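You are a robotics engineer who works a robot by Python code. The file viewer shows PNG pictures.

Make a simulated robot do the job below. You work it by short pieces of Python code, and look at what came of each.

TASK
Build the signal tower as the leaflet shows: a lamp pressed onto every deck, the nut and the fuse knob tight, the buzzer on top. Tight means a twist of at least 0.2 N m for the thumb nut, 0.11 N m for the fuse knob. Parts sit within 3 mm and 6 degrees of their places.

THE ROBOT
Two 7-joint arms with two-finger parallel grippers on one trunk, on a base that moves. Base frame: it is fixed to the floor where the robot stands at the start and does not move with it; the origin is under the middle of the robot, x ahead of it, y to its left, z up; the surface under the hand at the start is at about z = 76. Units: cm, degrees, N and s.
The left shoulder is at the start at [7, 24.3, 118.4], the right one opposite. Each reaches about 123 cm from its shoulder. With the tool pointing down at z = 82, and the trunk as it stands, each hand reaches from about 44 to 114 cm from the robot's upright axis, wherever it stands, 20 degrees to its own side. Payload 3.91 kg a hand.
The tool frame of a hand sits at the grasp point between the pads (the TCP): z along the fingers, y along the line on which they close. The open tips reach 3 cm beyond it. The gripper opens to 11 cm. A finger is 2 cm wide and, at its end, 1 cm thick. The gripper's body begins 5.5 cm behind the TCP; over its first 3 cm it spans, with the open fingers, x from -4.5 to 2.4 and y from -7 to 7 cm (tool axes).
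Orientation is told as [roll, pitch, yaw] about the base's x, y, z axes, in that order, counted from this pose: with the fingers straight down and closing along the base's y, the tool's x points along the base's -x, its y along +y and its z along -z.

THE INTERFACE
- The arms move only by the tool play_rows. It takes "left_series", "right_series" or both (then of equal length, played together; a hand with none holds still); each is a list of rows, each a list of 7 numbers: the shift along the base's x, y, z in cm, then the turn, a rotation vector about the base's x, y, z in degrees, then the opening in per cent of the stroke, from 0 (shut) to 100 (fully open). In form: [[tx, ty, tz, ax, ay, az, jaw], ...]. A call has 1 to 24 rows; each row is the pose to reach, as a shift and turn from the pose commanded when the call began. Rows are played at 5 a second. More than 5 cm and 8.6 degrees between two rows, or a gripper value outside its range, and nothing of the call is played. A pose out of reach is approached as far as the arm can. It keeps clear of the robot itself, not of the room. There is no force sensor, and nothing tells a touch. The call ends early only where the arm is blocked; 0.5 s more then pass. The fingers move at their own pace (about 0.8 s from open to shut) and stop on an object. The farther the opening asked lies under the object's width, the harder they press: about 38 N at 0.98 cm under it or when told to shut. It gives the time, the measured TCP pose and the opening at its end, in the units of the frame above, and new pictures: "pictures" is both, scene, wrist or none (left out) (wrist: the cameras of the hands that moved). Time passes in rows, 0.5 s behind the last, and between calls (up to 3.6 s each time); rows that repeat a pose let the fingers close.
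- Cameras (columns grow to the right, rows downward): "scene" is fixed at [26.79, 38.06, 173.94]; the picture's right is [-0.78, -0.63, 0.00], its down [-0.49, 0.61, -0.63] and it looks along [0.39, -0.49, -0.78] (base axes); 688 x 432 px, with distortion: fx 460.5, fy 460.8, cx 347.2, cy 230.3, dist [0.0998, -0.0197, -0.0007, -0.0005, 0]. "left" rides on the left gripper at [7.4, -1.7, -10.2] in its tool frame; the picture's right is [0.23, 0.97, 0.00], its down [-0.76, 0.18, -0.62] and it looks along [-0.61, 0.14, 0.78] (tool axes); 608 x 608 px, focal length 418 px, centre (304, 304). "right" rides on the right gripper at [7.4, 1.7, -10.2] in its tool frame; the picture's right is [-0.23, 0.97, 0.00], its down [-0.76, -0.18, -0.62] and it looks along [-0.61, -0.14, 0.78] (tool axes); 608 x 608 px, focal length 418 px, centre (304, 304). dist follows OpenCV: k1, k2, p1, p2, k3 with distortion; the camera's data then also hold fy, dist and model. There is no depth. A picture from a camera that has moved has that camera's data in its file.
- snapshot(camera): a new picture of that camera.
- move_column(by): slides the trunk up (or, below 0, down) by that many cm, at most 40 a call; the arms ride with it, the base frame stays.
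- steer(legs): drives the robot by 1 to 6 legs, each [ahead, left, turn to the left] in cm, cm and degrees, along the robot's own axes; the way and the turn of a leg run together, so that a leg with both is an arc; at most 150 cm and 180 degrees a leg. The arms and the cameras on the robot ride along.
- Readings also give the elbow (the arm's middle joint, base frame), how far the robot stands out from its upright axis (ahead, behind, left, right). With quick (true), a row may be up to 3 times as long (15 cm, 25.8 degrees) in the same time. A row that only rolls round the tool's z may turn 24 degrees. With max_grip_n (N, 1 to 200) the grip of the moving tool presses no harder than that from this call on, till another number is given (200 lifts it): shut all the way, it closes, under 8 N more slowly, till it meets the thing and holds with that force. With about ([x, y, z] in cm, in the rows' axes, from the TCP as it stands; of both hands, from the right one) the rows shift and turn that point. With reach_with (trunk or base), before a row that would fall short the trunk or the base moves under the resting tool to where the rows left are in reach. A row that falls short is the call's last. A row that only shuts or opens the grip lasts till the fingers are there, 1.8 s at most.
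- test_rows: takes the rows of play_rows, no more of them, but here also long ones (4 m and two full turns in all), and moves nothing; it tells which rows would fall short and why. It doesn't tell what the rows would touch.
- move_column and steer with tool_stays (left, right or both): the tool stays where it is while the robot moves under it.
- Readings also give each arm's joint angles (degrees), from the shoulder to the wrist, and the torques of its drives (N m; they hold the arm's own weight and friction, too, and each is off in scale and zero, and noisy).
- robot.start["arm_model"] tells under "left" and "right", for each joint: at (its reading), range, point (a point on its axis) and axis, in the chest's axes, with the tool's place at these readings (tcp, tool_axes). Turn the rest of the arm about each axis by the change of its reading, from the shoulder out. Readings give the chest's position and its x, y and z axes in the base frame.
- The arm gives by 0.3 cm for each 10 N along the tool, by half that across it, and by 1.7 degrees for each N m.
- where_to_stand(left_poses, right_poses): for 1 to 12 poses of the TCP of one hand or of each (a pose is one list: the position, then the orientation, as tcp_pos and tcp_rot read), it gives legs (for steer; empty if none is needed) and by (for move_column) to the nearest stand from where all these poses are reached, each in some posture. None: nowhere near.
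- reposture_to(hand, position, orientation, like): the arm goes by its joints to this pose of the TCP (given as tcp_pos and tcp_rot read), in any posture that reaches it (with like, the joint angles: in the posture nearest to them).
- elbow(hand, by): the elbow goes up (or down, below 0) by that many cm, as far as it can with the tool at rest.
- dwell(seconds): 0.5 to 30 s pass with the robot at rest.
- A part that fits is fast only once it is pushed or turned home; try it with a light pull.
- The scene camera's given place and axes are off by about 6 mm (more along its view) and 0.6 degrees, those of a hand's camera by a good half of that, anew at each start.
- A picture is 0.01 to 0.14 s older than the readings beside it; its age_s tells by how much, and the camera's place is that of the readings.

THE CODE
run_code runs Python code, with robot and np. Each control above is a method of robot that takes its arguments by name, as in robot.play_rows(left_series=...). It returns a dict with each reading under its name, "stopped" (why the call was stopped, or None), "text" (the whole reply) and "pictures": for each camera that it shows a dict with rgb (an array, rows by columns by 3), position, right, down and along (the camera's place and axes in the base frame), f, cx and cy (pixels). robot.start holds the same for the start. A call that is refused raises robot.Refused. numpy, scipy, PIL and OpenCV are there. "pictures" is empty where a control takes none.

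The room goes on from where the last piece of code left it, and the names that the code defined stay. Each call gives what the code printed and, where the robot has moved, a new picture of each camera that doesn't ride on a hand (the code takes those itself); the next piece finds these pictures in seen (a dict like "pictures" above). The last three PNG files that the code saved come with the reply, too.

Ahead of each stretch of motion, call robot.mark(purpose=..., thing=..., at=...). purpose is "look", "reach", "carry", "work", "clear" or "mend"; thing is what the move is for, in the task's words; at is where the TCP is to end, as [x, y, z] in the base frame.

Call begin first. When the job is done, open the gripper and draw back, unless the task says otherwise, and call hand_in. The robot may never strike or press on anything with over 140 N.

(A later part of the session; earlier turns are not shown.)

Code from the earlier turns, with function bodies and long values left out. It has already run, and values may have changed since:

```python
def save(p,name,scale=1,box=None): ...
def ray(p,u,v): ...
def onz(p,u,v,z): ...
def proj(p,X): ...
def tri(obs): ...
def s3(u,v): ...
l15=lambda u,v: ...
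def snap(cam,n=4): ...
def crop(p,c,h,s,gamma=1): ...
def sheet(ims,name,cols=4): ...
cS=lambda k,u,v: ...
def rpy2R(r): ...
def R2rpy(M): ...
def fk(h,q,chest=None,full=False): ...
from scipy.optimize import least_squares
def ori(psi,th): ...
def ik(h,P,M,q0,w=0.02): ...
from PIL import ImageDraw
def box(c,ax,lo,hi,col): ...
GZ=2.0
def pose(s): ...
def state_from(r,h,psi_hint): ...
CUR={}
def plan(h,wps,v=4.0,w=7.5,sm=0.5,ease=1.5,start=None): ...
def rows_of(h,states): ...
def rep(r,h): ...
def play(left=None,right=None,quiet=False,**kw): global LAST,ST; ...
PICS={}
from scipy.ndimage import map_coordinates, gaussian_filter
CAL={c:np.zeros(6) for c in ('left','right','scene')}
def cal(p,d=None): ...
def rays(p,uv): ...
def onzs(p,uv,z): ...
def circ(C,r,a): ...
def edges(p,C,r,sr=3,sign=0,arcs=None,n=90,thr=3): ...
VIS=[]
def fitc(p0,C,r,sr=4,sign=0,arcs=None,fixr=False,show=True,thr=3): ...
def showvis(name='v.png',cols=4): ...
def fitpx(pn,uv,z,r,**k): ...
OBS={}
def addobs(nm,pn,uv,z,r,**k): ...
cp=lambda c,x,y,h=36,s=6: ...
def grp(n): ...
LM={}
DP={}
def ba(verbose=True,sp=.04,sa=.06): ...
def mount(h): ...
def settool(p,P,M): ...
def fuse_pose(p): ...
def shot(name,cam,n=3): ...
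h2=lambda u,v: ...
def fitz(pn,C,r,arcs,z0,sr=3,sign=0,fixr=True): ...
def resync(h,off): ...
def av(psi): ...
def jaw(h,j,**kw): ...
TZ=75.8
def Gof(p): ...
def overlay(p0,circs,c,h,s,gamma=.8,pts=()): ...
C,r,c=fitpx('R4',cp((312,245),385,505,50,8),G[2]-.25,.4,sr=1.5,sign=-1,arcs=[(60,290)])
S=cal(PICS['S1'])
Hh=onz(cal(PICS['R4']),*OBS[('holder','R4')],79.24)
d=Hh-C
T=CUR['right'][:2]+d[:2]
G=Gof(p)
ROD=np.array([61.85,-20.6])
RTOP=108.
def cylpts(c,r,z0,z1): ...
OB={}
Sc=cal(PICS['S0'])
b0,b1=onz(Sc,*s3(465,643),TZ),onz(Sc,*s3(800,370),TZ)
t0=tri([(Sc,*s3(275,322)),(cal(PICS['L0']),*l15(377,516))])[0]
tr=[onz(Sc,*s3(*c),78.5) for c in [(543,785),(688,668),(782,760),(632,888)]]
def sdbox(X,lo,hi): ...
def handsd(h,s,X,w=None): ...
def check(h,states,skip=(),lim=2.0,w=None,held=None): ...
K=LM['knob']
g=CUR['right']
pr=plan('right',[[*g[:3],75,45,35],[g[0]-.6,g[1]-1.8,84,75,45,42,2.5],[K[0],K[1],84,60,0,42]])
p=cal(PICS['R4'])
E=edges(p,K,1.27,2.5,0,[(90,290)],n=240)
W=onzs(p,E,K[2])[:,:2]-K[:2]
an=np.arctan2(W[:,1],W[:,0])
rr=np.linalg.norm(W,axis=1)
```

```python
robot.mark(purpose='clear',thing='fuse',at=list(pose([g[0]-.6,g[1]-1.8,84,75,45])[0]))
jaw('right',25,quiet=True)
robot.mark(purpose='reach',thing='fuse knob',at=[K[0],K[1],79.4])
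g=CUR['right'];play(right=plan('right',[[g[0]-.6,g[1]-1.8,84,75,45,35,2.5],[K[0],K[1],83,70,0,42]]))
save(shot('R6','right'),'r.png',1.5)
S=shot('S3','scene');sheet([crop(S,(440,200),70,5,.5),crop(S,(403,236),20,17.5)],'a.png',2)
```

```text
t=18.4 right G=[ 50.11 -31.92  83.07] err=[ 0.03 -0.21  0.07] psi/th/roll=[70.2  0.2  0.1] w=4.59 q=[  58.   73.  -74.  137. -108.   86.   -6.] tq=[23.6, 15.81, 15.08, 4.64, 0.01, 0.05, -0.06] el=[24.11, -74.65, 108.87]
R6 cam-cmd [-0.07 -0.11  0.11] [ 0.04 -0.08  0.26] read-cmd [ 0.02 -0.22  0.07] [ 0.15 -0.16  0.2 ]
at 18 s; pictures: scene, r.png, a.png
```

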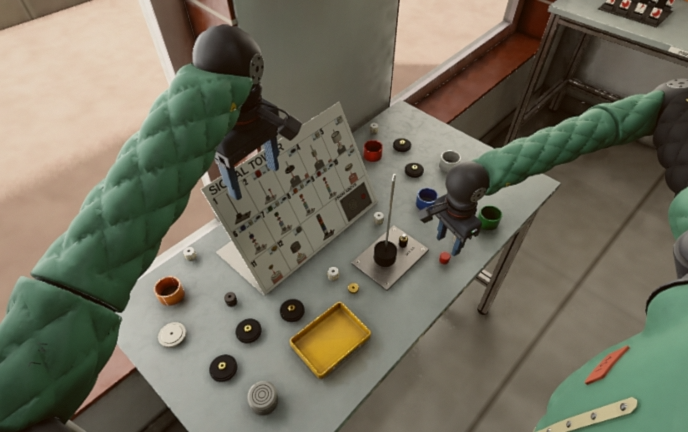

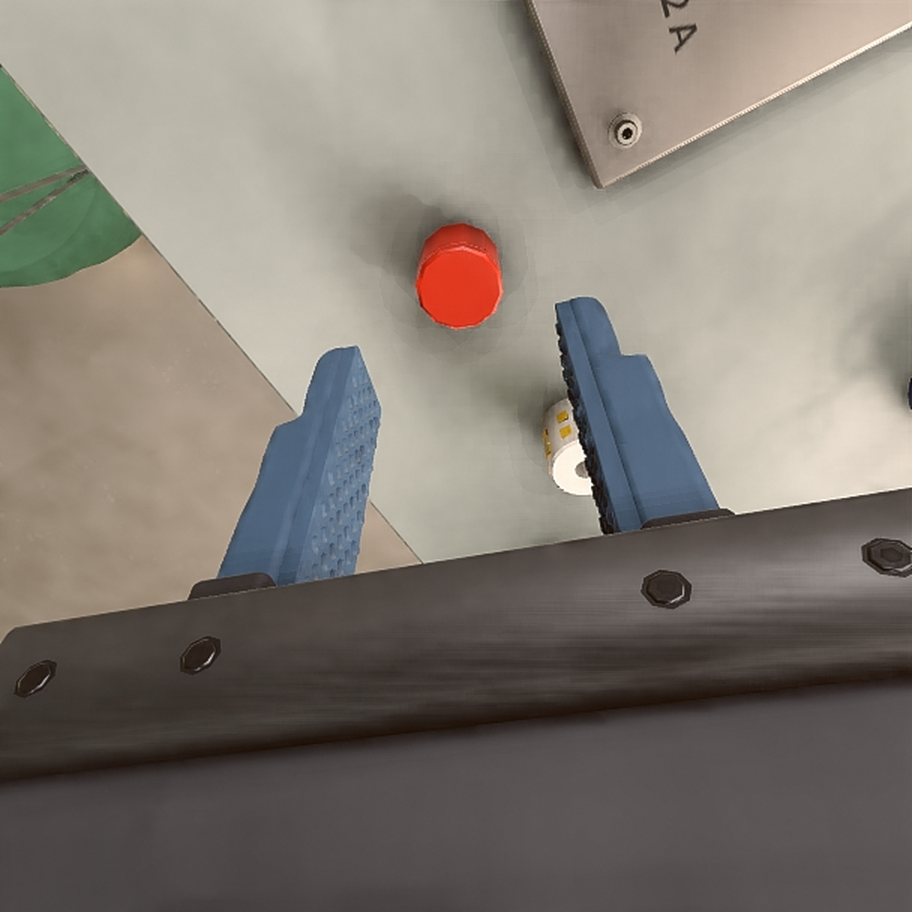

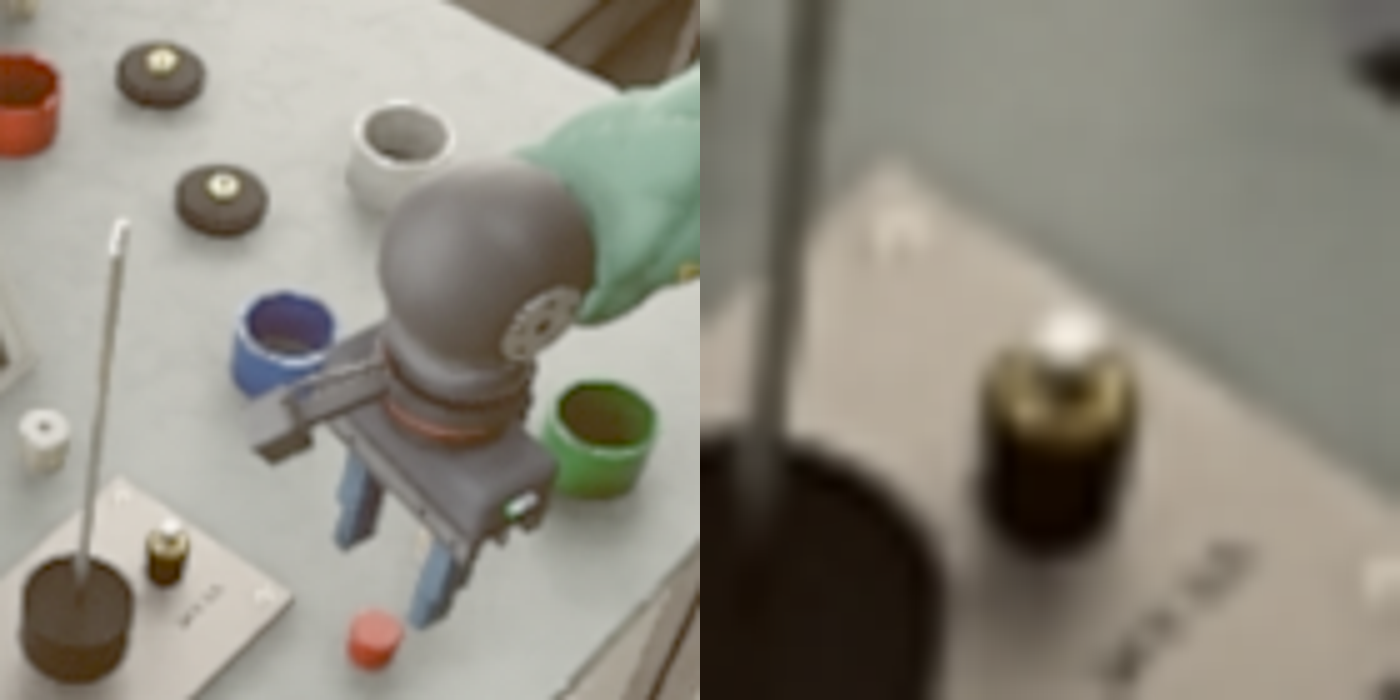

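```python
addobs('knob','R6',l15(459,289),77.88,1.27,sr=2,arcs=[(140,370)])
addobs('scrB','R6',l15(626,132),77.1,.13,sr=2,sign=1);addobs('scrB','R1',l15(308,38),77.1,.13,sr=1.3,sign=1);addobs('scrB','R0',l15(774,90),77.1,.13,sr=1.2,sign=1)
ba(False,sp=.06,sa=.08);K=LM['knob'];print(K,LM['scrB'],LM['scrA'],LM['holder'])
print('knob bottom',fitz('R6',K,1.27,[(0,130)],75.8))
print('fuse top',[onz(cal(PICS['S3']),*cp((403,236),368,338,20,17.5),z) for z in (80.2,80.5,80.8)])
# foot: outer top rim and bottom edge
for pn,uv,arcs in (('R4',h2(510,112),[(60,200)]),('S3',cp((440,200),78,600,70,5),[(-160,-10)]),('R0',l15(925,145),[(-130,-60)])):
    for z in (80.,80.5):
        try: print(pn,fitpx(pn,uv,z,2.9,sr=4,arcs=arcs,fixr=True,show=z==80)[0])
        except Exception as e: print(e)
print('foot bottom',fitpx('R4',cp((260,75),505,560,80,5),76.6,2.9,sr=4,arcs=[(-130,20)])[:2])
showvis('v.png',5)
# rod axis from silhouettes
def rodline(pn,z0,z1,xy,n=25,sr=6):
    p=cal(PICS[pn]);o=[]
    sm=gaussian_filter(p['rgb'].astype(float),(.7,.7,0))
    for z in np.linspace(z0,z1,n):
        X=np.array([*xy,z]);c=proj(p,X)[0];t=proj(p,X+[0,0,.1])[0]-c;nn=np.array([t[1],-t[0]])/np.linalg.norm(t);rp=.3*p['f']/((X-p['position'])@p['along'])
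        s=np.arange(-rp-sr,rp+sr,.125);U=c+s[:,None]*nn
        I=np.stack([map_coordinates(sm[...,k],[U[:,1],U[:,0]],order=3,prefilter=False,mode='nearest') for k in range(3)],1)
        gg=np.linalg.norm(I[8:]-I[:-8],axis=1);s2=s[4:-4];best=(0,0,0)
        for w in np.arange(max(.7*rp,1.2),1.35*rp+1,.125):
            k=int(round(2*w/.125));sc_=np.sqrt(gg[:-k]*gg[k:]);i=sc_.argmax()
            if sc_[i]>best[0]: best=(sc_[i],(s2[i]+s2[i+k])/2,w)
        o.append([*(c+best[1]*nn),best[2]/rp*.3,z,best[0]])
    return np.array(o)
RL={}
RL['S3']=rodline('S3',85,103,ROD,sr=5);RL['R4']=rodline('R4',81,82.6,ROD,sr=6,n=10)
print(RL['R4']);print(RL['S3'][::4])
def rodfit(names,vertical=True):
    def f(x):
        o=[]
        for pn in names:
            p=cal(PICS[pn]);d=rays(p,RL[pn][:,:2]);ax=np.array([x[2],x[3],1.]);n=np.cross(d,ax);n/=np.linalg.norm(n,axis=1)[:,None]
            o+=list(n@(np.array([x[0],x[1],80])-p['position'])/(.05 if p['cam']!='scene' else .1)/np.sqrt(len(d)/3))
        return np.r_[o,x[2:]/(1e-5 if vertical else .02)]
    s=least_squares(f,[*ROD,0,0],loss='soft_l1');return s.x,np.abs(s.fun).mean()
print(rodfit(['S3','R4']))
im=crop(PICS['S3'],(455,215),45,12,.5);d=ImageDraw.Draw(im);p=PICS['R6'];Sc=cal(PICS['S3'])
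for lo,hi,col in (((-4.5,-7,-11),(2.4,7,-5.5),'yellow'),((-1,2.3,-5.5),(1,3.3,3),'cyan')):
    V=[p['P']+p['M']@np.array([x,y,z]) for x in (lo[0],hi[0]) for y in (lo[1],hi[1]) for z in (lo[2],hi[2])];uv=(proj(Sc,V)+.5-[410,170])*12
    for i in range(8):
        for b in (1,2,4):
            if not i&b: d.line([*uv[i],*uv[i|b]],fill=col)
im.save('a.png')
```

```text
knob R6 [ 50.01 -31.79  77.88] 1.269 [305.55 191.67]
scrB R6 [ 55.93 -30.87  77.1 ] 0.133 [417.67  88.73]
few edges
scrB R1 [ 56.02 -30.93  77.1 ] 0.13 [205.16  25.16]
scrB R0 [ 56.04 -30.77  77.1 ] 0.114 [516.49  60.47]
CAL {'left': array([ 0.19, -0.22, -0.45,  0.03,  0.12,  0.45]), 'right': array([-0.13,  0.04, -0.32, -0.13,  0.03, -0.15]), 'scene': array([0.13, 0.15, 0.7 , 0.1 , 0.26, 0.09])} sd [0.07 0.07 0.09 0.19 0.22 0.16 0.03 0.06 0.09 0.12 0.11 0.11] z [78.66 77.91 79.76] [0.12 0.13 0.11] finger [0.99 2.97 0.1 ]
[ 50.05 -31.75  77.95] [ 55.99 -30.87  76.99] [ 65.58 -31.58  77.13] [ 60.98 -28.87  79.27]
knob bottom (np.float64(76.179), 1.27)
fuse top [array([ 61.17, -29.11,  80.2 ]), array([ 61.06, -28.89,  80.5 ]), array([ 60.95, -28.68,  80.8 ])]
R4 [ 61.73 -19.97  80.  ]
R4 [ 61.77 -20.46  80.5 ]
S3 [ 62.27 -22.47  80.  ]
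S3 [ 62.08 -22.13  80.5 ]
R0 [ 62.22 -20.38  80.  ]
R0 [ 62.04 -20.66  80.5 ]
foot bottom (array([ 61.68, -20.7 ,  76.6 ]), np.float64(3.323792387202219))
[[250.8   51.11   0.34  81.     9.73]
 [249.81  48.51   0.33  81.18   6.47]
 [248.87  45.85   0.33  81.36   6.76]
 [250.05  42.28   0.21  81.53   6.32]
 [248.84  39.61   0.21  81.71  10.34]
 [247.72  36.85   0.21  81.89  11.97]
 [246.65  34.02   0.21  82.07  11.33]
 [245.37  31.2    0.21  82.24   8.04]
 [241.53  29.35   0.33  82.42  10.27]
 [240.28  26.4    0.33  82.6   16.08]]
[[378.83 242.27   0.29  85.    34.2 ]
 [386.88 235.31   0.31  88.    54.5 ]
 [387.87 227.26   0.34  91.    35.89]
 [388.79 218.84   0.3   94.    35.89]
 [389.99 210.06   0.29  97.    29.39]
 [390.88 200.82   0.31 100.    35.89]
 [392.06 191.15   0.31 103.    45.65]]
(array([ 61.66, -21.57,  -0.  ,  -0.  ]), np.float64(0.5166326569753045))
at 18 s; pictures: v.png, a.png
```

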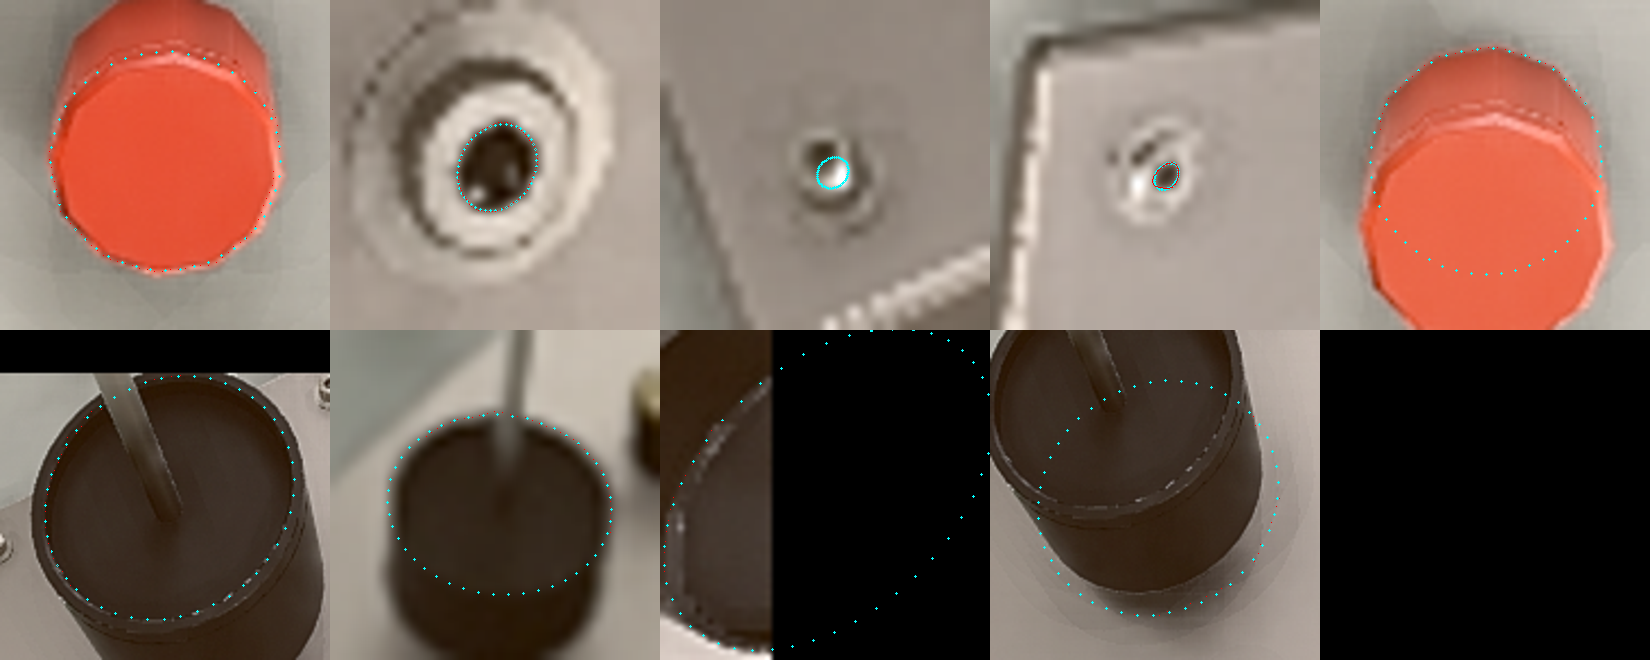

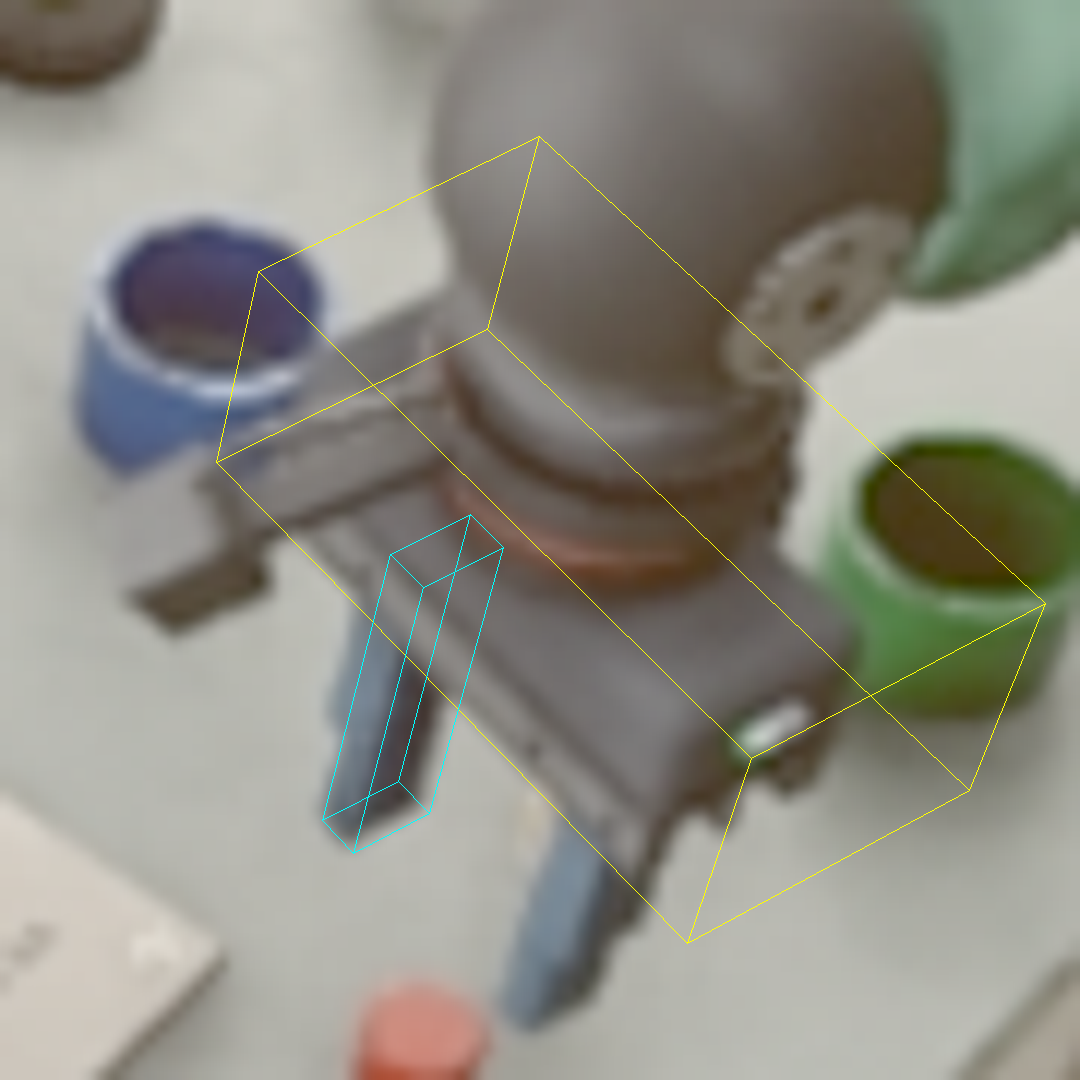

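```python
del OBS[('scrB','R1')]
ROD=np.array([61.75,-21.4]);OB['tower']=cylpts(ROD,3,TZ,81.5);OB['rod']=cylpts(ROD,.3,80,RTOP);del OB['knob']
def rel(h,pn,X):
    "commanded G that brings the true G onto X, as seen in picture pn"
    p=PICS[pn];return np.array(X)-Gof(p)+p['cur'][:3]
Kp=onz(cal(PICS['R6']),*OBS[('knob','R6')],77.9);T=rel('right','R6',[Kp[0],Kp[1],77.55]);print(T)
pr=plan('right',[[*T,70,0,42]],v=2.0);check('right',pr)
play(right=pr,quiet=True);jaw('right',0,max_grip_n=12)
shot('R7','right')
H=LM['holder']
robot.mark(purpose='carry',thing='fuse knob',at=[H[0],H[1],82.6])
pr=plan('right',[[*T[:2],82,70,0,0,2.5],[*(H-2.2*av(70))[:2],83.2,70,0,0,3]]);check('right',pr,w=2.5,held=(1.3,1.6,.5))
play(right=pr)
save(shot('R8','right'),'r.png',2);crop(PICS['R7'],(304,250),80,5).save('a.png')
```

```text
[ 50.03 -31.63  77.46]
clearance right 5 rows {}
t=21.5 right G=[ 50.   -31.75  77.57] err=[-0.03 -0.12  0.11] psi/th/roll=[70.2  0.1 -0.1] w=2.57 q=[  54.   71.  -77.  135. -114.   83.   -7.] tq=[23.1, 17.75, 14.61, 6.0, 0.03, 0.0, -0.06] el=[24.19, -74.51, 106.42]
R7 cam-cmd [ 0.   -0.15  0.14] [0.2  0.11 0.18] read-cmd [-0.03 -0.12  0.11] [0.13 0.06 0.2 ]
clearance right 7 rows {('rod', 'cam'): (0.04, 5), ('holder', 'finger'): (1.36, 5), ('holder', 'held'): (0.72, 5)}
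t=23.5 right G=[ 60.26 -31.04  83.14] err=[ 0.03 -0.1  -0.06] psi/th/roll=[70.3  0.1 -0.1] w=2.53 q=[  61.   65.  -73.  125. -105.   89.  -12.] tq=[29.77, 14.09, 16.49, 4.39, -0.1, 0.0, -0.07] el=[30.64, -71.61, 106.57]
R8 cam-cmd [-0.11  0.02  0.11] [0.26 0.14 0.27] read-cmd [ 0.03 -0.11 -0.06] [0.13 0.06 0.3 ]
at 24 s; pictures: scene, r.png, a.png
```

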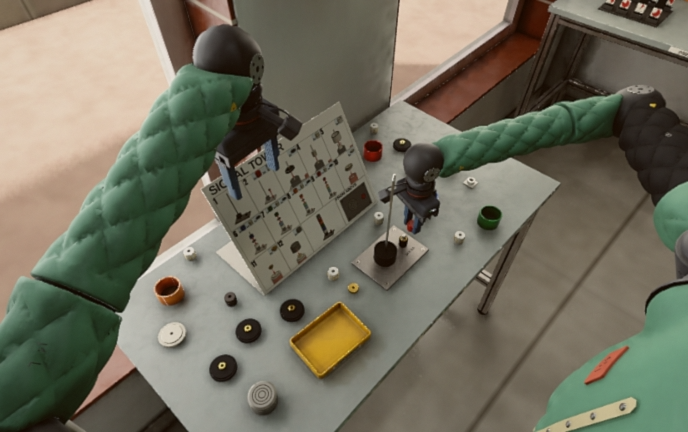

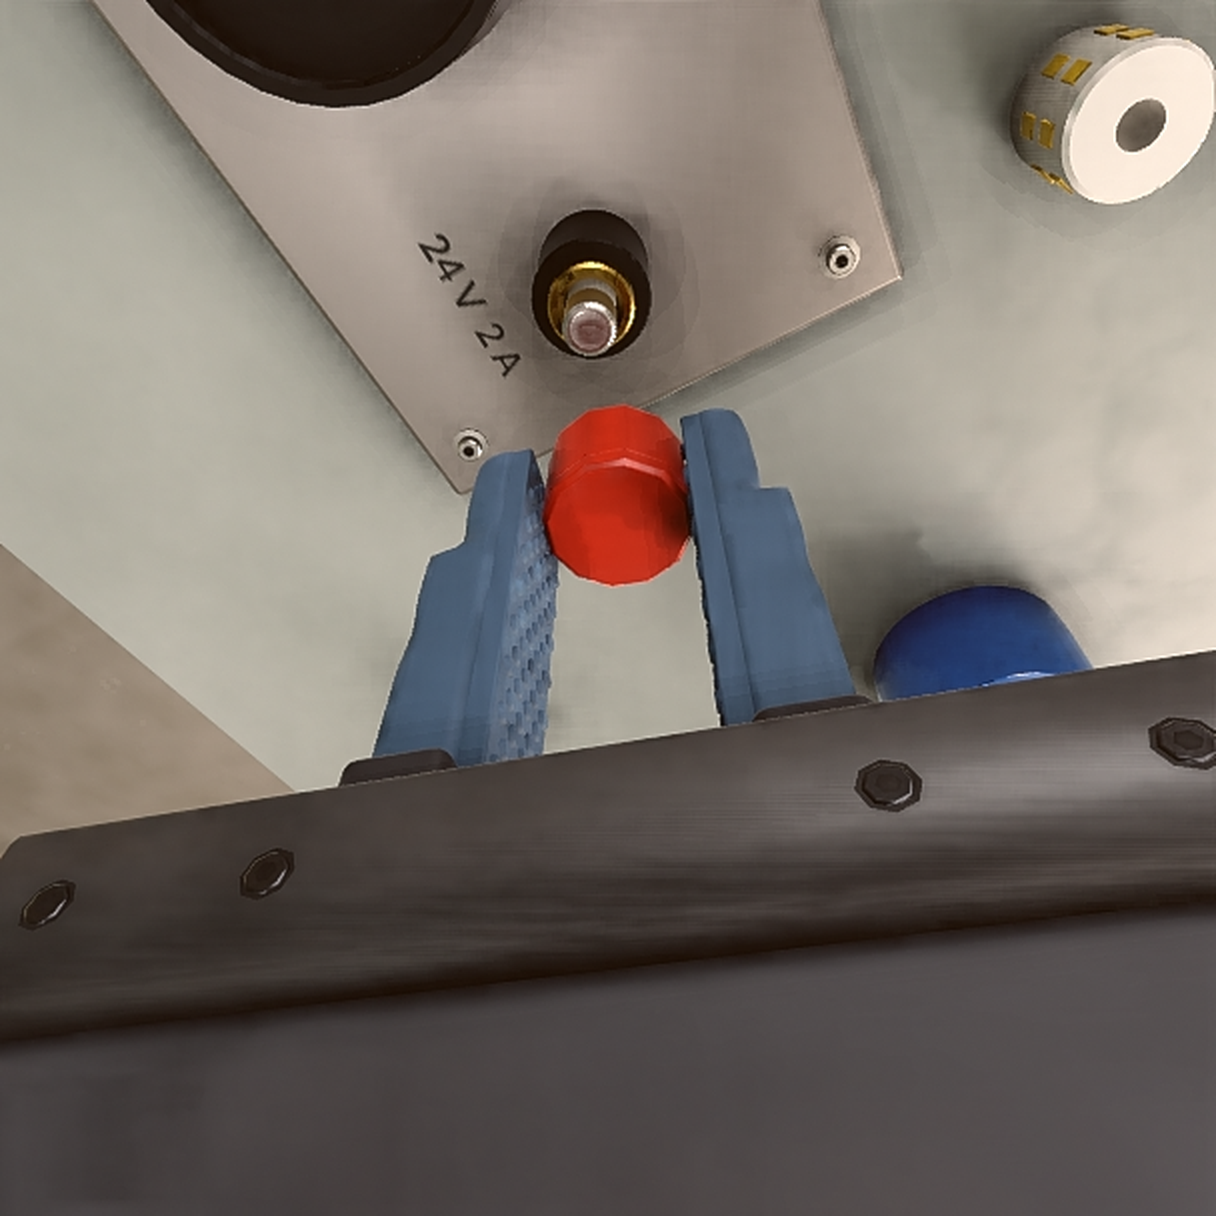

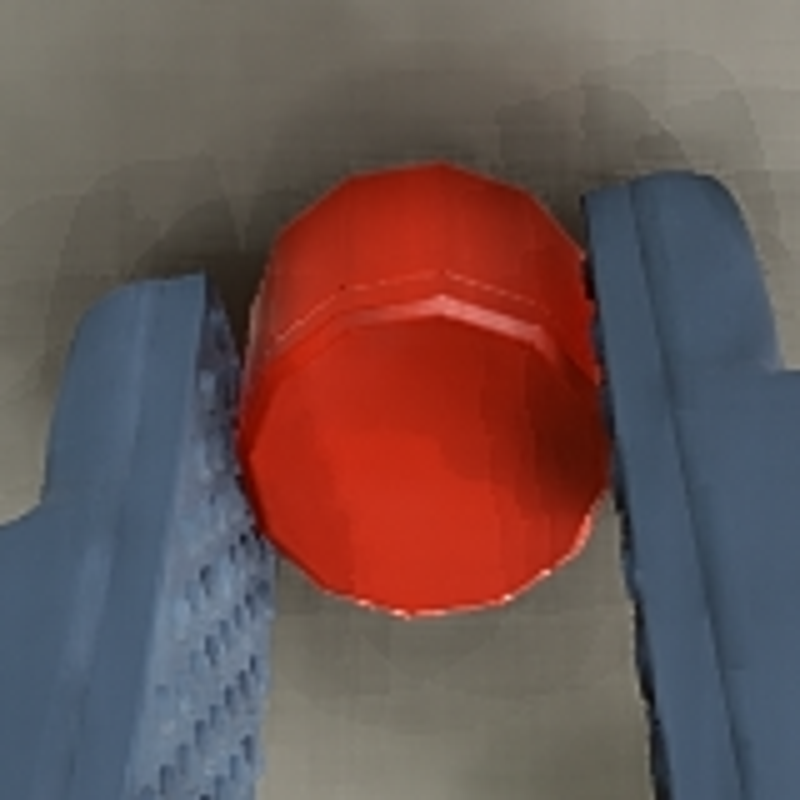

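```python
addobs('scrA','R8',h2(843,261),77.05,.13,sr=2,sign=1);addobs('scrB','R8',h2(469,450),77.05,.13,sr=2,sign=1);addobs('lampC','R8',h2(1141,126),78.66,.4,sr=2,sign=1)
addobs('holder','R8',h2(592,304),79.27,.83,sr=2,sign=-1,arcs=[(-40,180)])
print(LM['scrA'],LM['scrB'],LM['lampC'],LM['holder'])
print('black top',fitz('R8',LM['holder'],1.1,[(-200,20)],79.2,fixr=False),'bottom',fitz('R8',LM['holder'],1.1,[(0,120)],76.6))
print('foot top',fitz('R8',ROD,2.9,[(-140,-40)],81.5,sr=8))
showvis()
sheet([crop(PICS['R8'],h2(592,290),45,8,.5),crop(PICS['R1'],l15(232,95),25,14.4,1),crop(PICS['R4'],h2(333,720),36,10,1),crop(shot('S4','scene'),(410,215),36,10,.6)],'a.png',2)
```

```text
scrA R8 [ 65.52 -31.56  77.05] 0.13 [420.45 130.33]
scrB R8 [ 55.94 -30.8   77.05] 0.128 [233.99 225.25]
lampC R8 [ 70.81 -31.65  78.66] 0.412 [569.87  62.49]
holder R8 [ 60.91 -28.89  79.27] 0.863 [295.06 153.66]
[ 65.58 -31.58  77.13] [ 55.99 -30.87  76.99] [ 70.9  -31.68  78.66] [ 60.98 -28.87  79.27]
black top (np.float64(79.001), np.float64(1.132)) bottom (np.float64(76.577), 1.1)
foot top (np.float64(82.655), 2.9)
at 24 s; pictures: v.png, a.png
```

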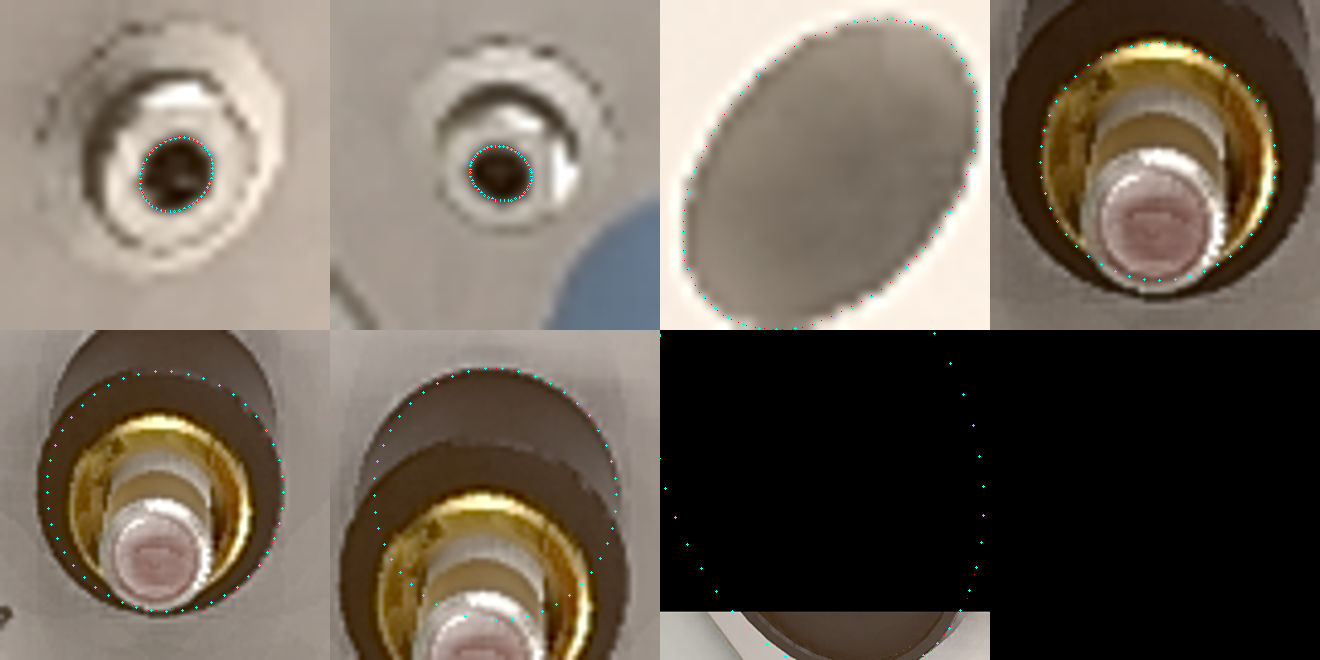

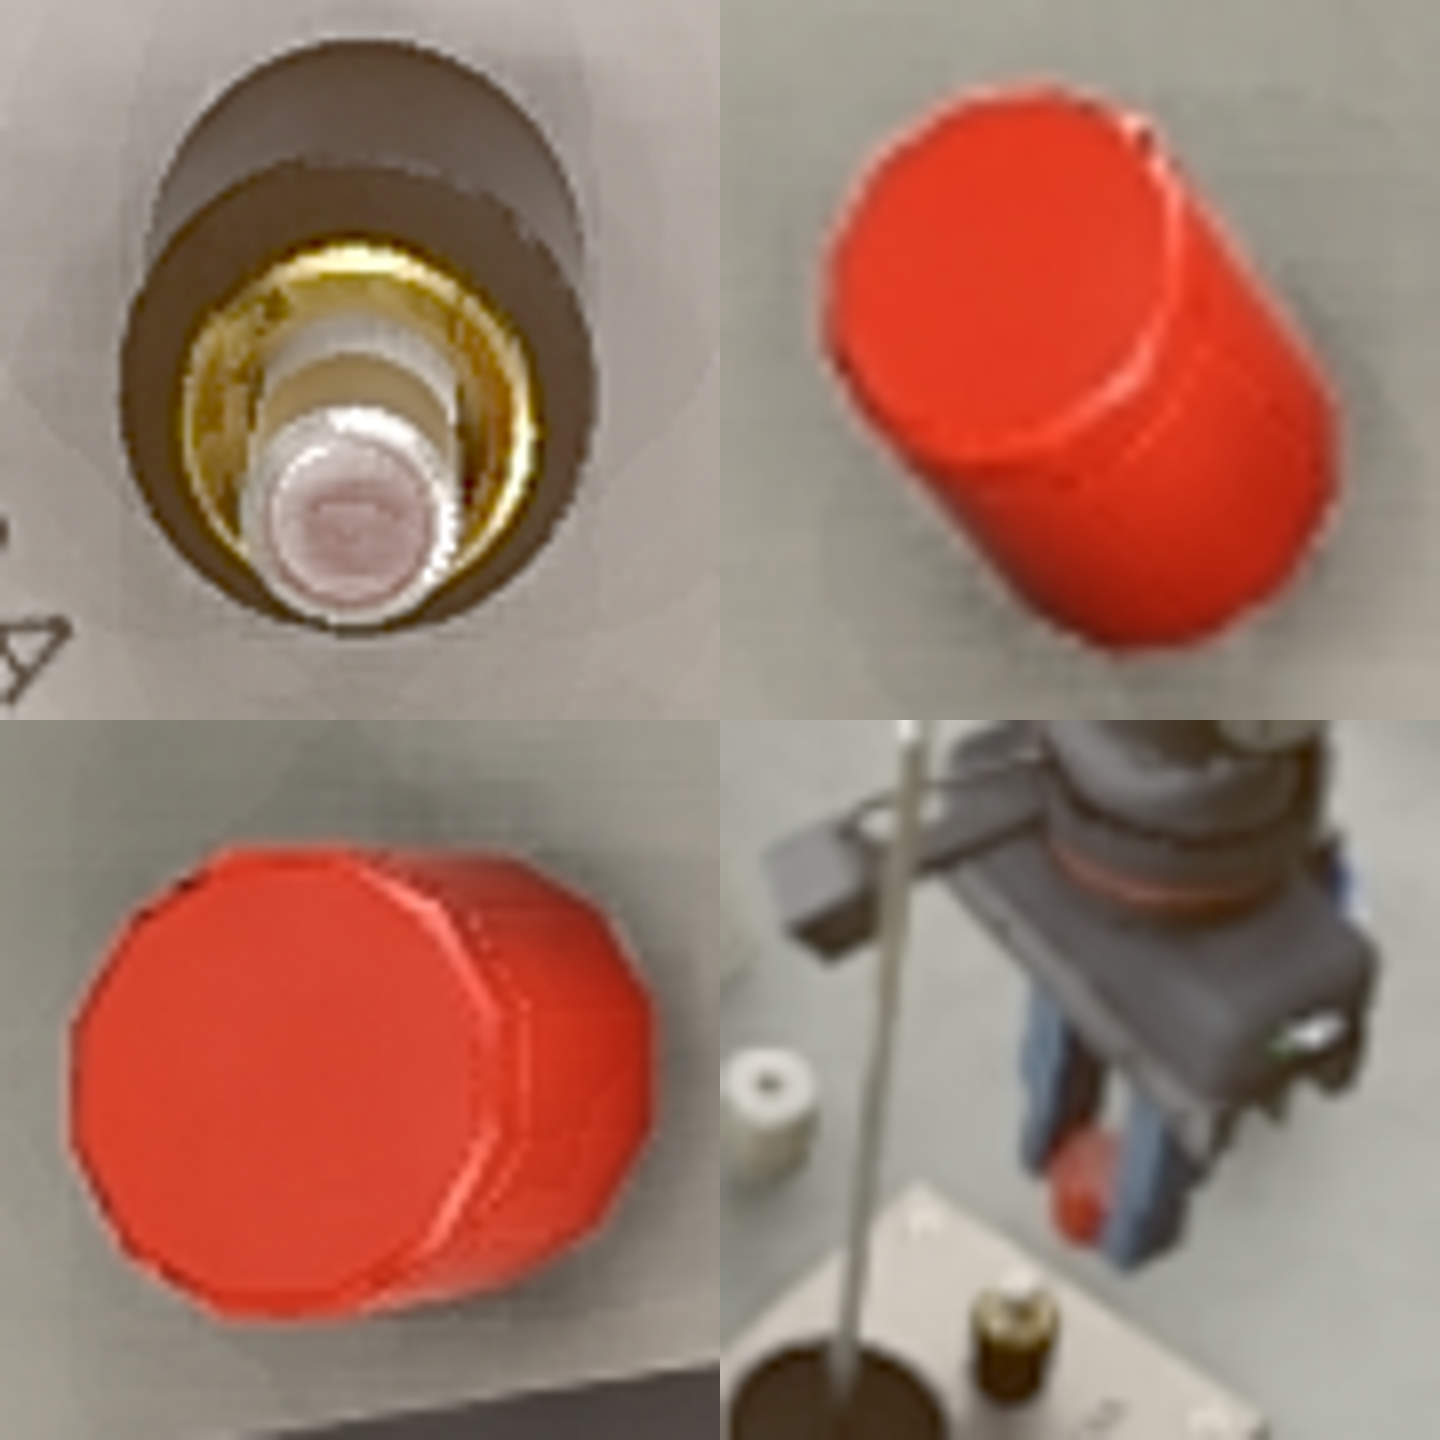

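```python
del OBS[('holder','R8')]
addobs('hblack','R8',cp((296,145),359,397,45,8),78.7,1.2,sr=2,arcs=[(-190,-130),(-85,160)])
addobs('hblack','R4',h2(633,440),78.7,1.2,sr=2,arcs=[(40,170)])
addobs('fusetop','R8',cp((296,145),350,520,45,8),80.5,.36,sr=1.5,sign=-1);OBS[('fusetop','S3')]=cp((403,236),368,338,20,17.5)
ba(False,sp=.06,sa=.08)
def calp(p): # mount correction plus this picture's own pose correction
    return cal(p,CAL[p['cam']]+DP.get(p.get('name'),0))
for k in PICS: PICS[k]['name']=k
print({k:LM[k] for k in('holder','hblack','fusetop','scrA','scrB')},DP['R8'])
p=PICS['R8'];G=Gof(p)
C,r,c=fitpx('R8',h2(619,520),G[2]+.35,1.28,sr=3,arcs=[(200,310)],fixr=True);print(C-G)
C2,r,c=fitpx('R8',h2(617,470),G[2]-1.65,1.28,sr=3,arcs=[(15,115)],fixr=True);print(C2-G)
print(fitz('R8',G,1.28,[(200,310)],G[2]+.35),fitz('R8',G,1.28,[(15,115)],G[2]-1.65),G)
showvis()
H=LM['holder']
sheet([overlay(PICS[k],[([*H[:2],79.27],.83),([*H[:2],78.7],.83),([*H[:2],78.7],1.2),([*H[:2],76.5],1.2)],proj(cal(PICS[k]),H)[0],36,10,.5) for k in('R8','R4','R5','R0')],'a.png',2)
```

```text
hblack R8 [ 60.87 -28.92  78.7 ] 1.204 [295.13 150.05]
hblack R4 [ 61.   -28.84  78.7 ] 1.207 [315.24 219.55]
fusetop R8 [ 60.92 -28.86  80.5 ] 0.368 [294.29 164.12]
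CAL {'left': array([ 0.19, -0.21, -0.46,  0.05,  0.12,  0.44]), 'right': array([-0.13,  0.04, -0.33, -0.14,  0.05, -0.16]), 'scene': array([0.18, 0.13, 0.7 , 0.1 , 0.25, 0.08])} sd [0.07 0.07 0.09 0.19 0.21 0.16 0.03 0.06 0.08 0.12 0.11 0.11] z [78.66 77.91 79.75] [0.09 0.12 0.09] finger [0.99 2.97 0.1 ]
{'holder': array([ 60.97, -28.88,  79.28]), 'hblack': array([ 60.94, -28.9 ,  78.9 ]), 'fusetop': array([ 60.98, -28.85,  80.63]), 'scrA': array([ 65.56, -31.58,  77.11]), 'scrB': array([ 55.98, -30.83,  77.1 ])} [ 0.04  0.01 -0.03 -0.01  0.02  0.  ]
[-0.07 -0.08  0.35]
[-0.06 -0.11 -1.65]
(np.float64(83.712), 1.28) (np.float64(81.848), 1.28) [ 60.18 -30.97  83.23]
at 24 s; pictures: v.png, a.png
```

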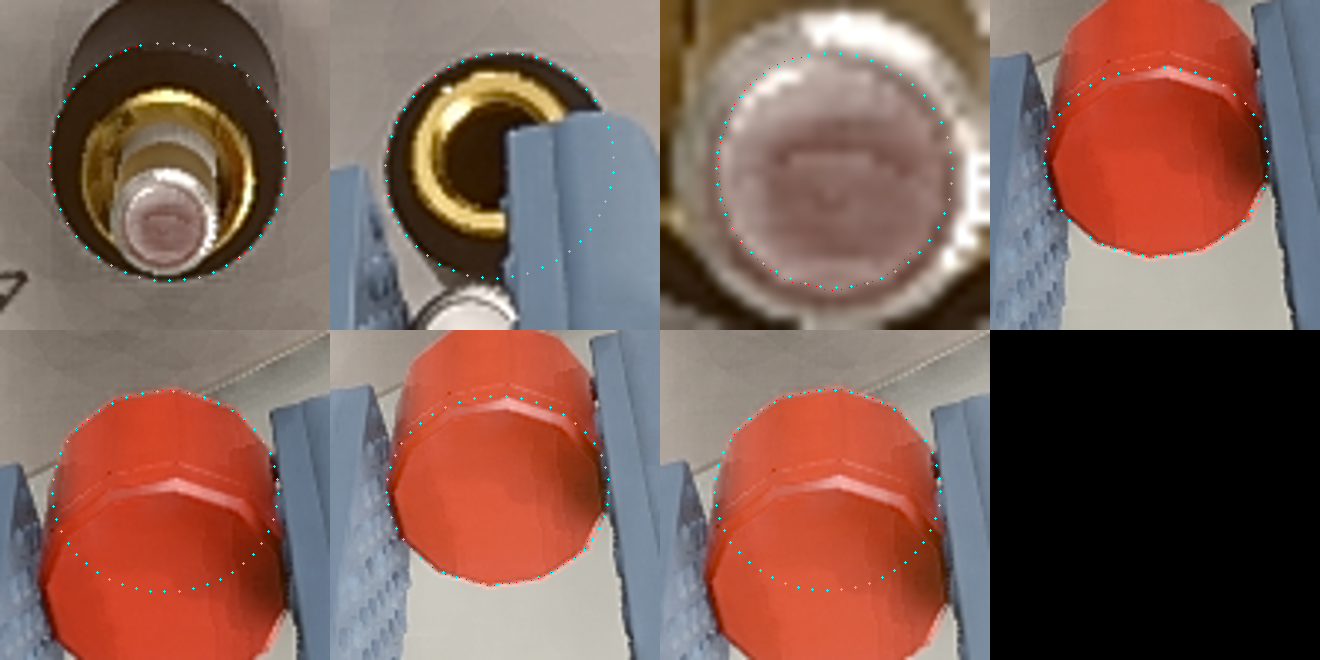

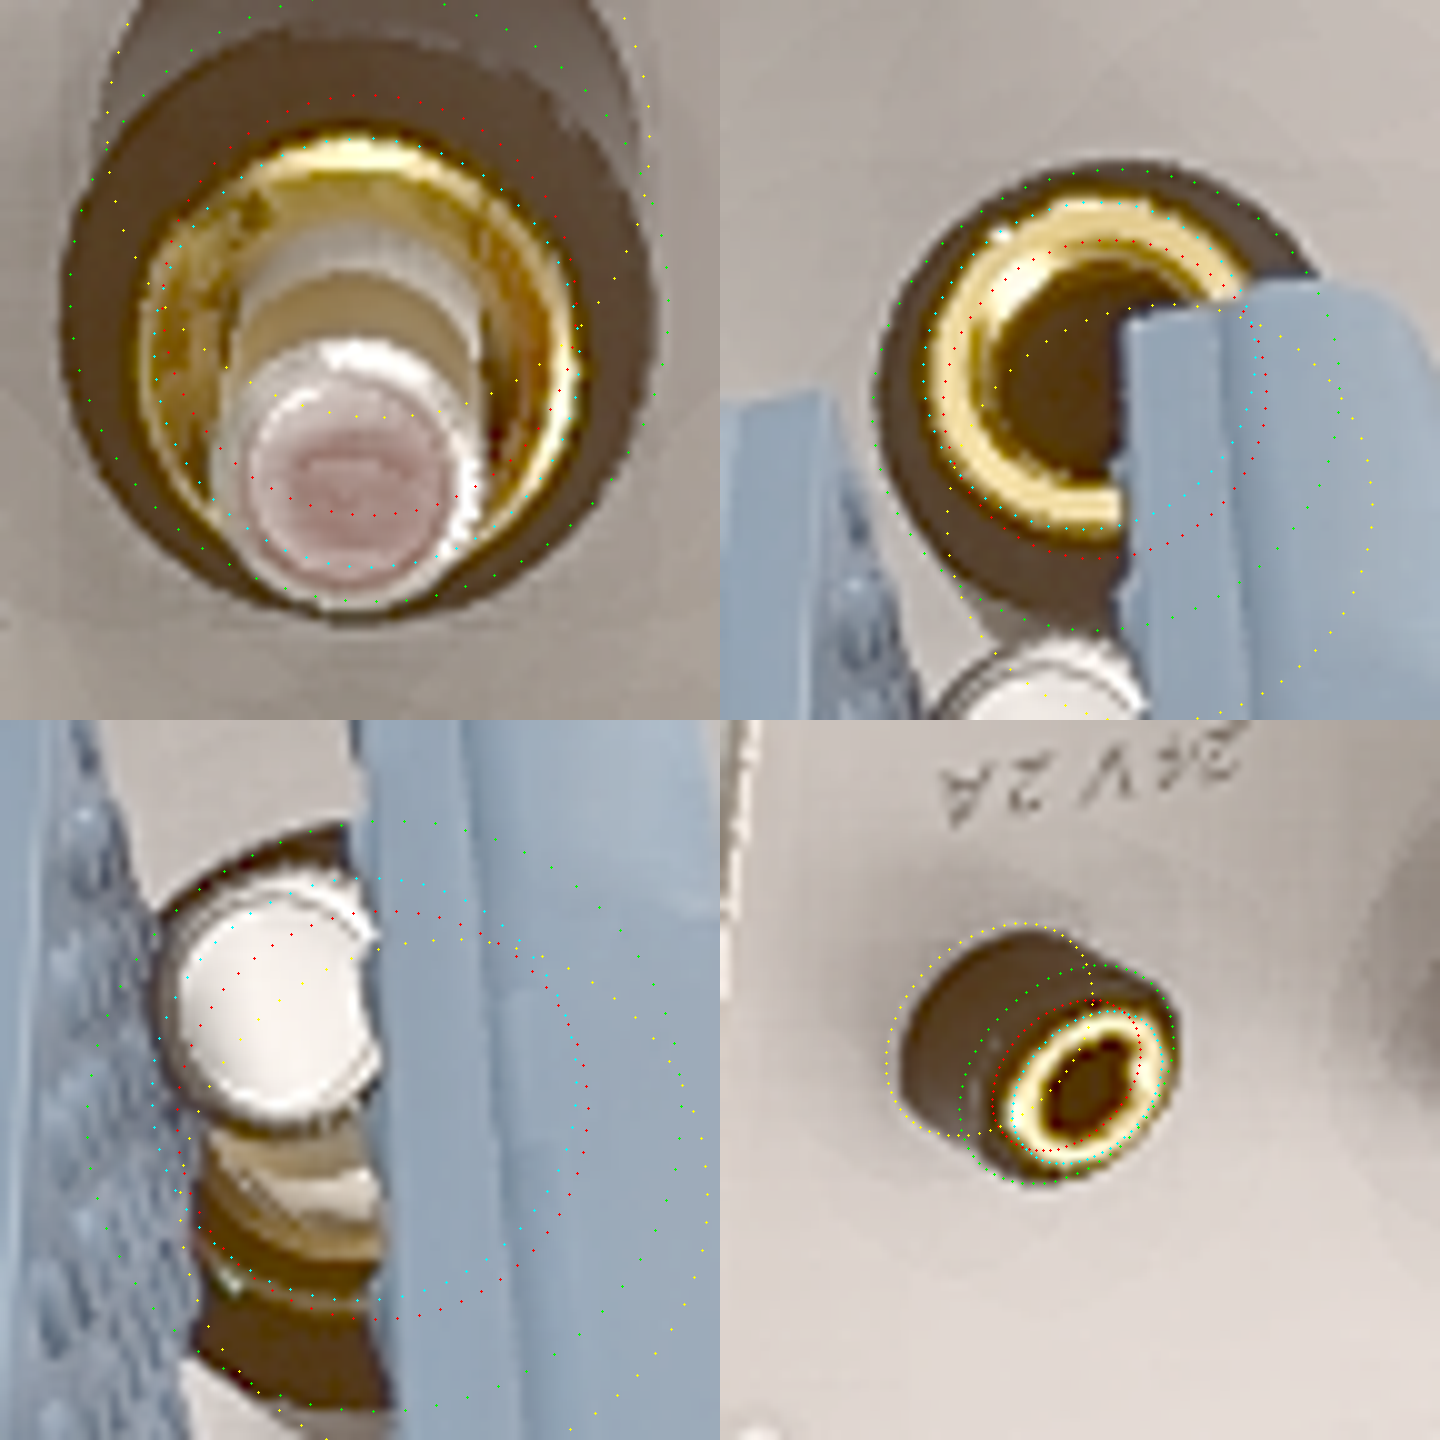

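```python
TZ=75.9
def safe(h,states,minc=.5,**k):
    o=check(h,states,**k);bad={a:b for a,b in o.items() if b[0]<minc}
    if bad: raise RuntimeError(f'too close {bad}')
    return states
for psi in (70,60,50,-20,-30,-40):
    print(psi,{k:round(v.min(),2) for k,v in handsd('right',[60.96,-28.88,80.7,psi,0,35],OB['rod']).items()})
KT=np.array([61.0,-28.83])
pr=plan('right',[[*KT,82.9,60,0,0,1.5],[*KT,81.6,60,0,0,.8],[*KT,80.7,60,0,0,.35]],sm=.3)
safe('right',pr,skip=('holder',),w=2.5)
play(right=pr)
p=shot('R9','right');save(p,'r.png',2,(150,50,480,380))
def pnp(pn,names=('scrA','scrB','lampC'),rot=False):
    "position correction of the hand from known dark holes"
    p=PICS[pn];R_={'scr':.13,'lam':.41,'dec':.35};uv=[];X=[]
    for n in names:
        c=proj(cal(p),LM[n])[0]
        if not(8<c[0]<600 and 8<c[1]<600): continue
        C,r,c=fitc(p,LM[n],R_[n[:3]],sr=3,sign=1)
        if abs(r/R_[n[:3]]-1)<.2: uv.append(c);X.append(LM[n])
    q=cal(p)
    def f(x):
        q2=dict(q);q2['position']=q['position']+x[:3];return np.r_[(proj(q2,X)-uv).ravel()/.4,x[:3]/.3]
    s=least_squares(f,np.zeros(3));G=Gof(p)+s.x;print(pn,'n',len(X),'true G',G,'minus cmd',G-p['cur'][:3],'res',np.abs(s.fun[:-3]*.4).max().round(2));return G
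pnp('R8');pnp('R9');showvis('v.png',6)
```

```text
70 {'finger': np.float64(6.0), 'body': np.float64(4.6), 'wrist': np.float64(1.73), 'cam': np.float64(1.61)}
60 {'finger': np.float64(5.58), 'body': np.float64(4.18), 'wrist': np.float64(1.73), 'cam': np.float64(2.75)}
50 {'finger': np.float64(4.96), 'body': np.float64(3.54), 'wrist': np.float64(1.73), 'cam': np.float64(3.83)}
-20 {'finger': np.float64(3.37), 'body': np.float64(-0.0), 'wrist': np.float64(1.73), 'cam': np.float64(8.04)}
-30 {'finger': np.float64(3.46), 'body': np.float64(-0.42), 'wrist': np.float64(1.73), 'cam': np.float64(8.44)}
-40 {'finger': np.float64(3.78), 'body': np.float64(-0.6), 'wrist': np.float64(1.73), 'cam': np.float64(8.77)}
clearance right 8 rows {('rod', 'wrist'): (1.67, 6)}
t=25.4 right G=[ 61.03 -28.99  80.76] err=[ 0.03 -0.16  0.06] psi/th/roll=[60.1  0.1 -0.1] w=2.53 q=[  60.   62.  -74.  124. -108.   88.    0.] tq=[30.54, 13.42, 16.39, 3.89, -0.19, -0.03, -0.09] el=[32.58, -70.58, 104.9]
R9 cam-cmd [-0.06  0.08  0.08] [0.13 0.12 0.1 ] read-cmd [ 0.03 -0.16  0.06] [0.14 0.04 0.1 ]
R8 n 3 true G [ 60.22 -30.99  83.26] minus cmd [-0.01 -0.06  0.06] res 0.07
R9 n 2 true G [ 60.96 -28.88  80.81] minus cmd [-0.04 -0.05  0.11] res 0.03
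at 25 s; pictures: scene, r.png, v.png
```

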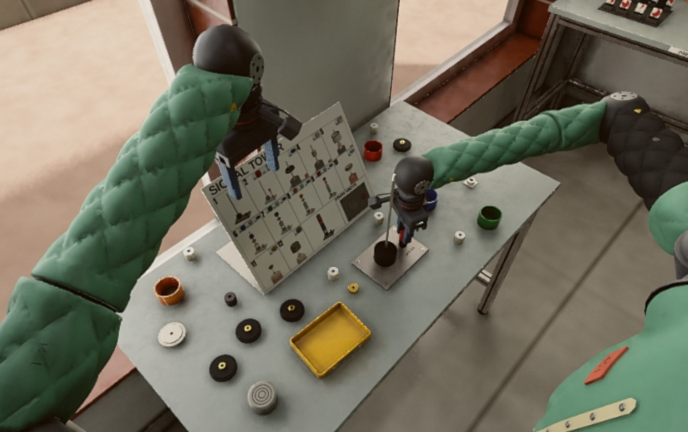

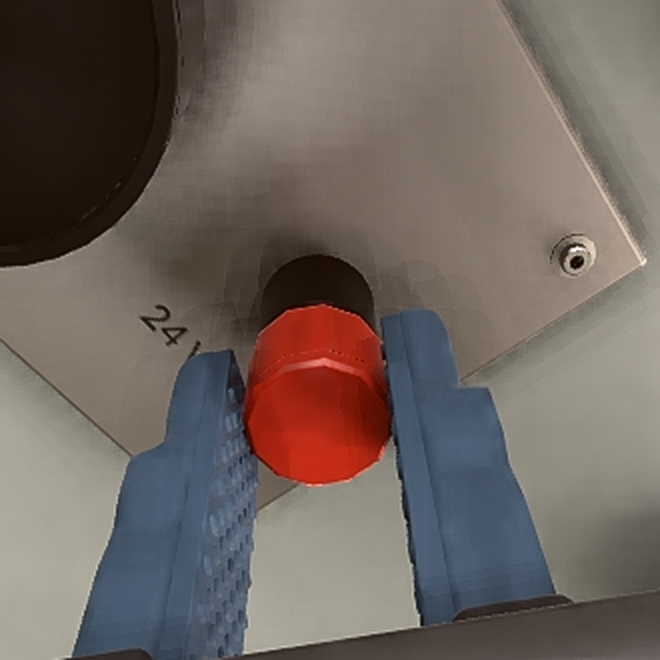

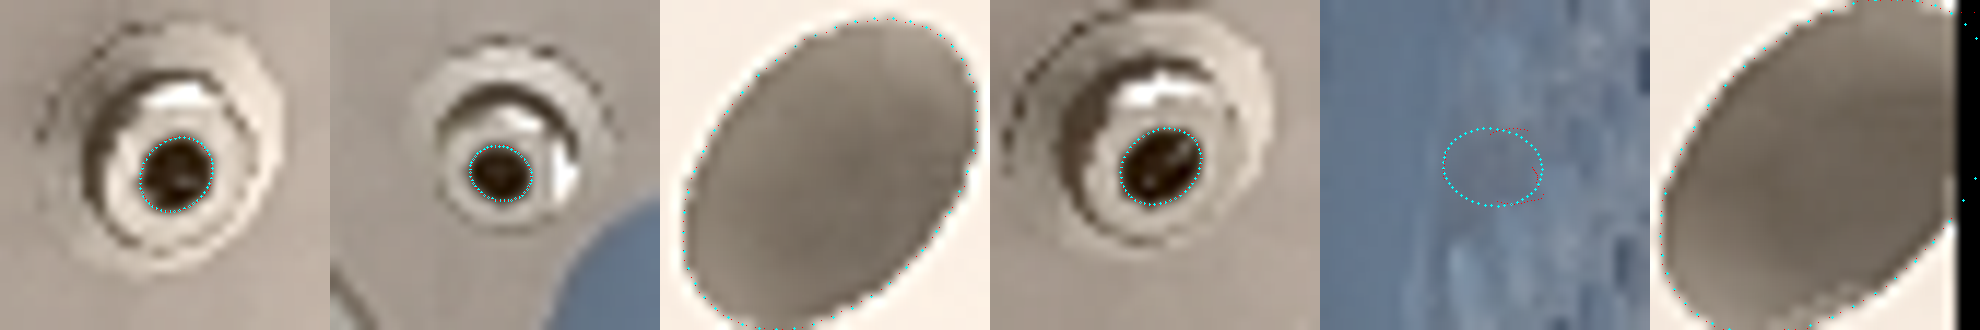

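```python
robot.mark(purpose='work',thing='fuse knob',at=[KT[0],KT[1],82.5])
play(right=plan('right',[[*KT,80.5,-20,0,0]],w=8.4,ease=1))
p=shot('R10','right');save(p,'r.png',1.5)
pnp('R10');showvis('v.png',6)
crop(shot('S5','scene'),(410,215),45,9,.6).save('a.png')
```

```text
t=28.3 right G=[ 61.1  -29.05  80.81] err=[ 0.1  -0.22  0.31] psi/th/roll=[-20.1  -0.2  -0.3] w=2.52 q=[  55.   61.  -68.  124. -109.   91.   80.] tq=[26.92, 14.54, 13.78, 5.16, 0.22, -0.08, -0.12] el=[31.82, -69.89, 102.94]
R10 cam-cmd [-0.08 -0.22  0.45] [ 0.31  0.01 -0.19] read-cmd [ 0.1  -0.23  0.31] [ 0.35  0.09 -0.1 ]
R10 n 1 true G [ 60.97 -28.92  80.9 ] minus cmd [-0.03 -0.09  0.4 ] res 0.01
at 28 s; pictures: scene, r.png, v.png, a.png
```

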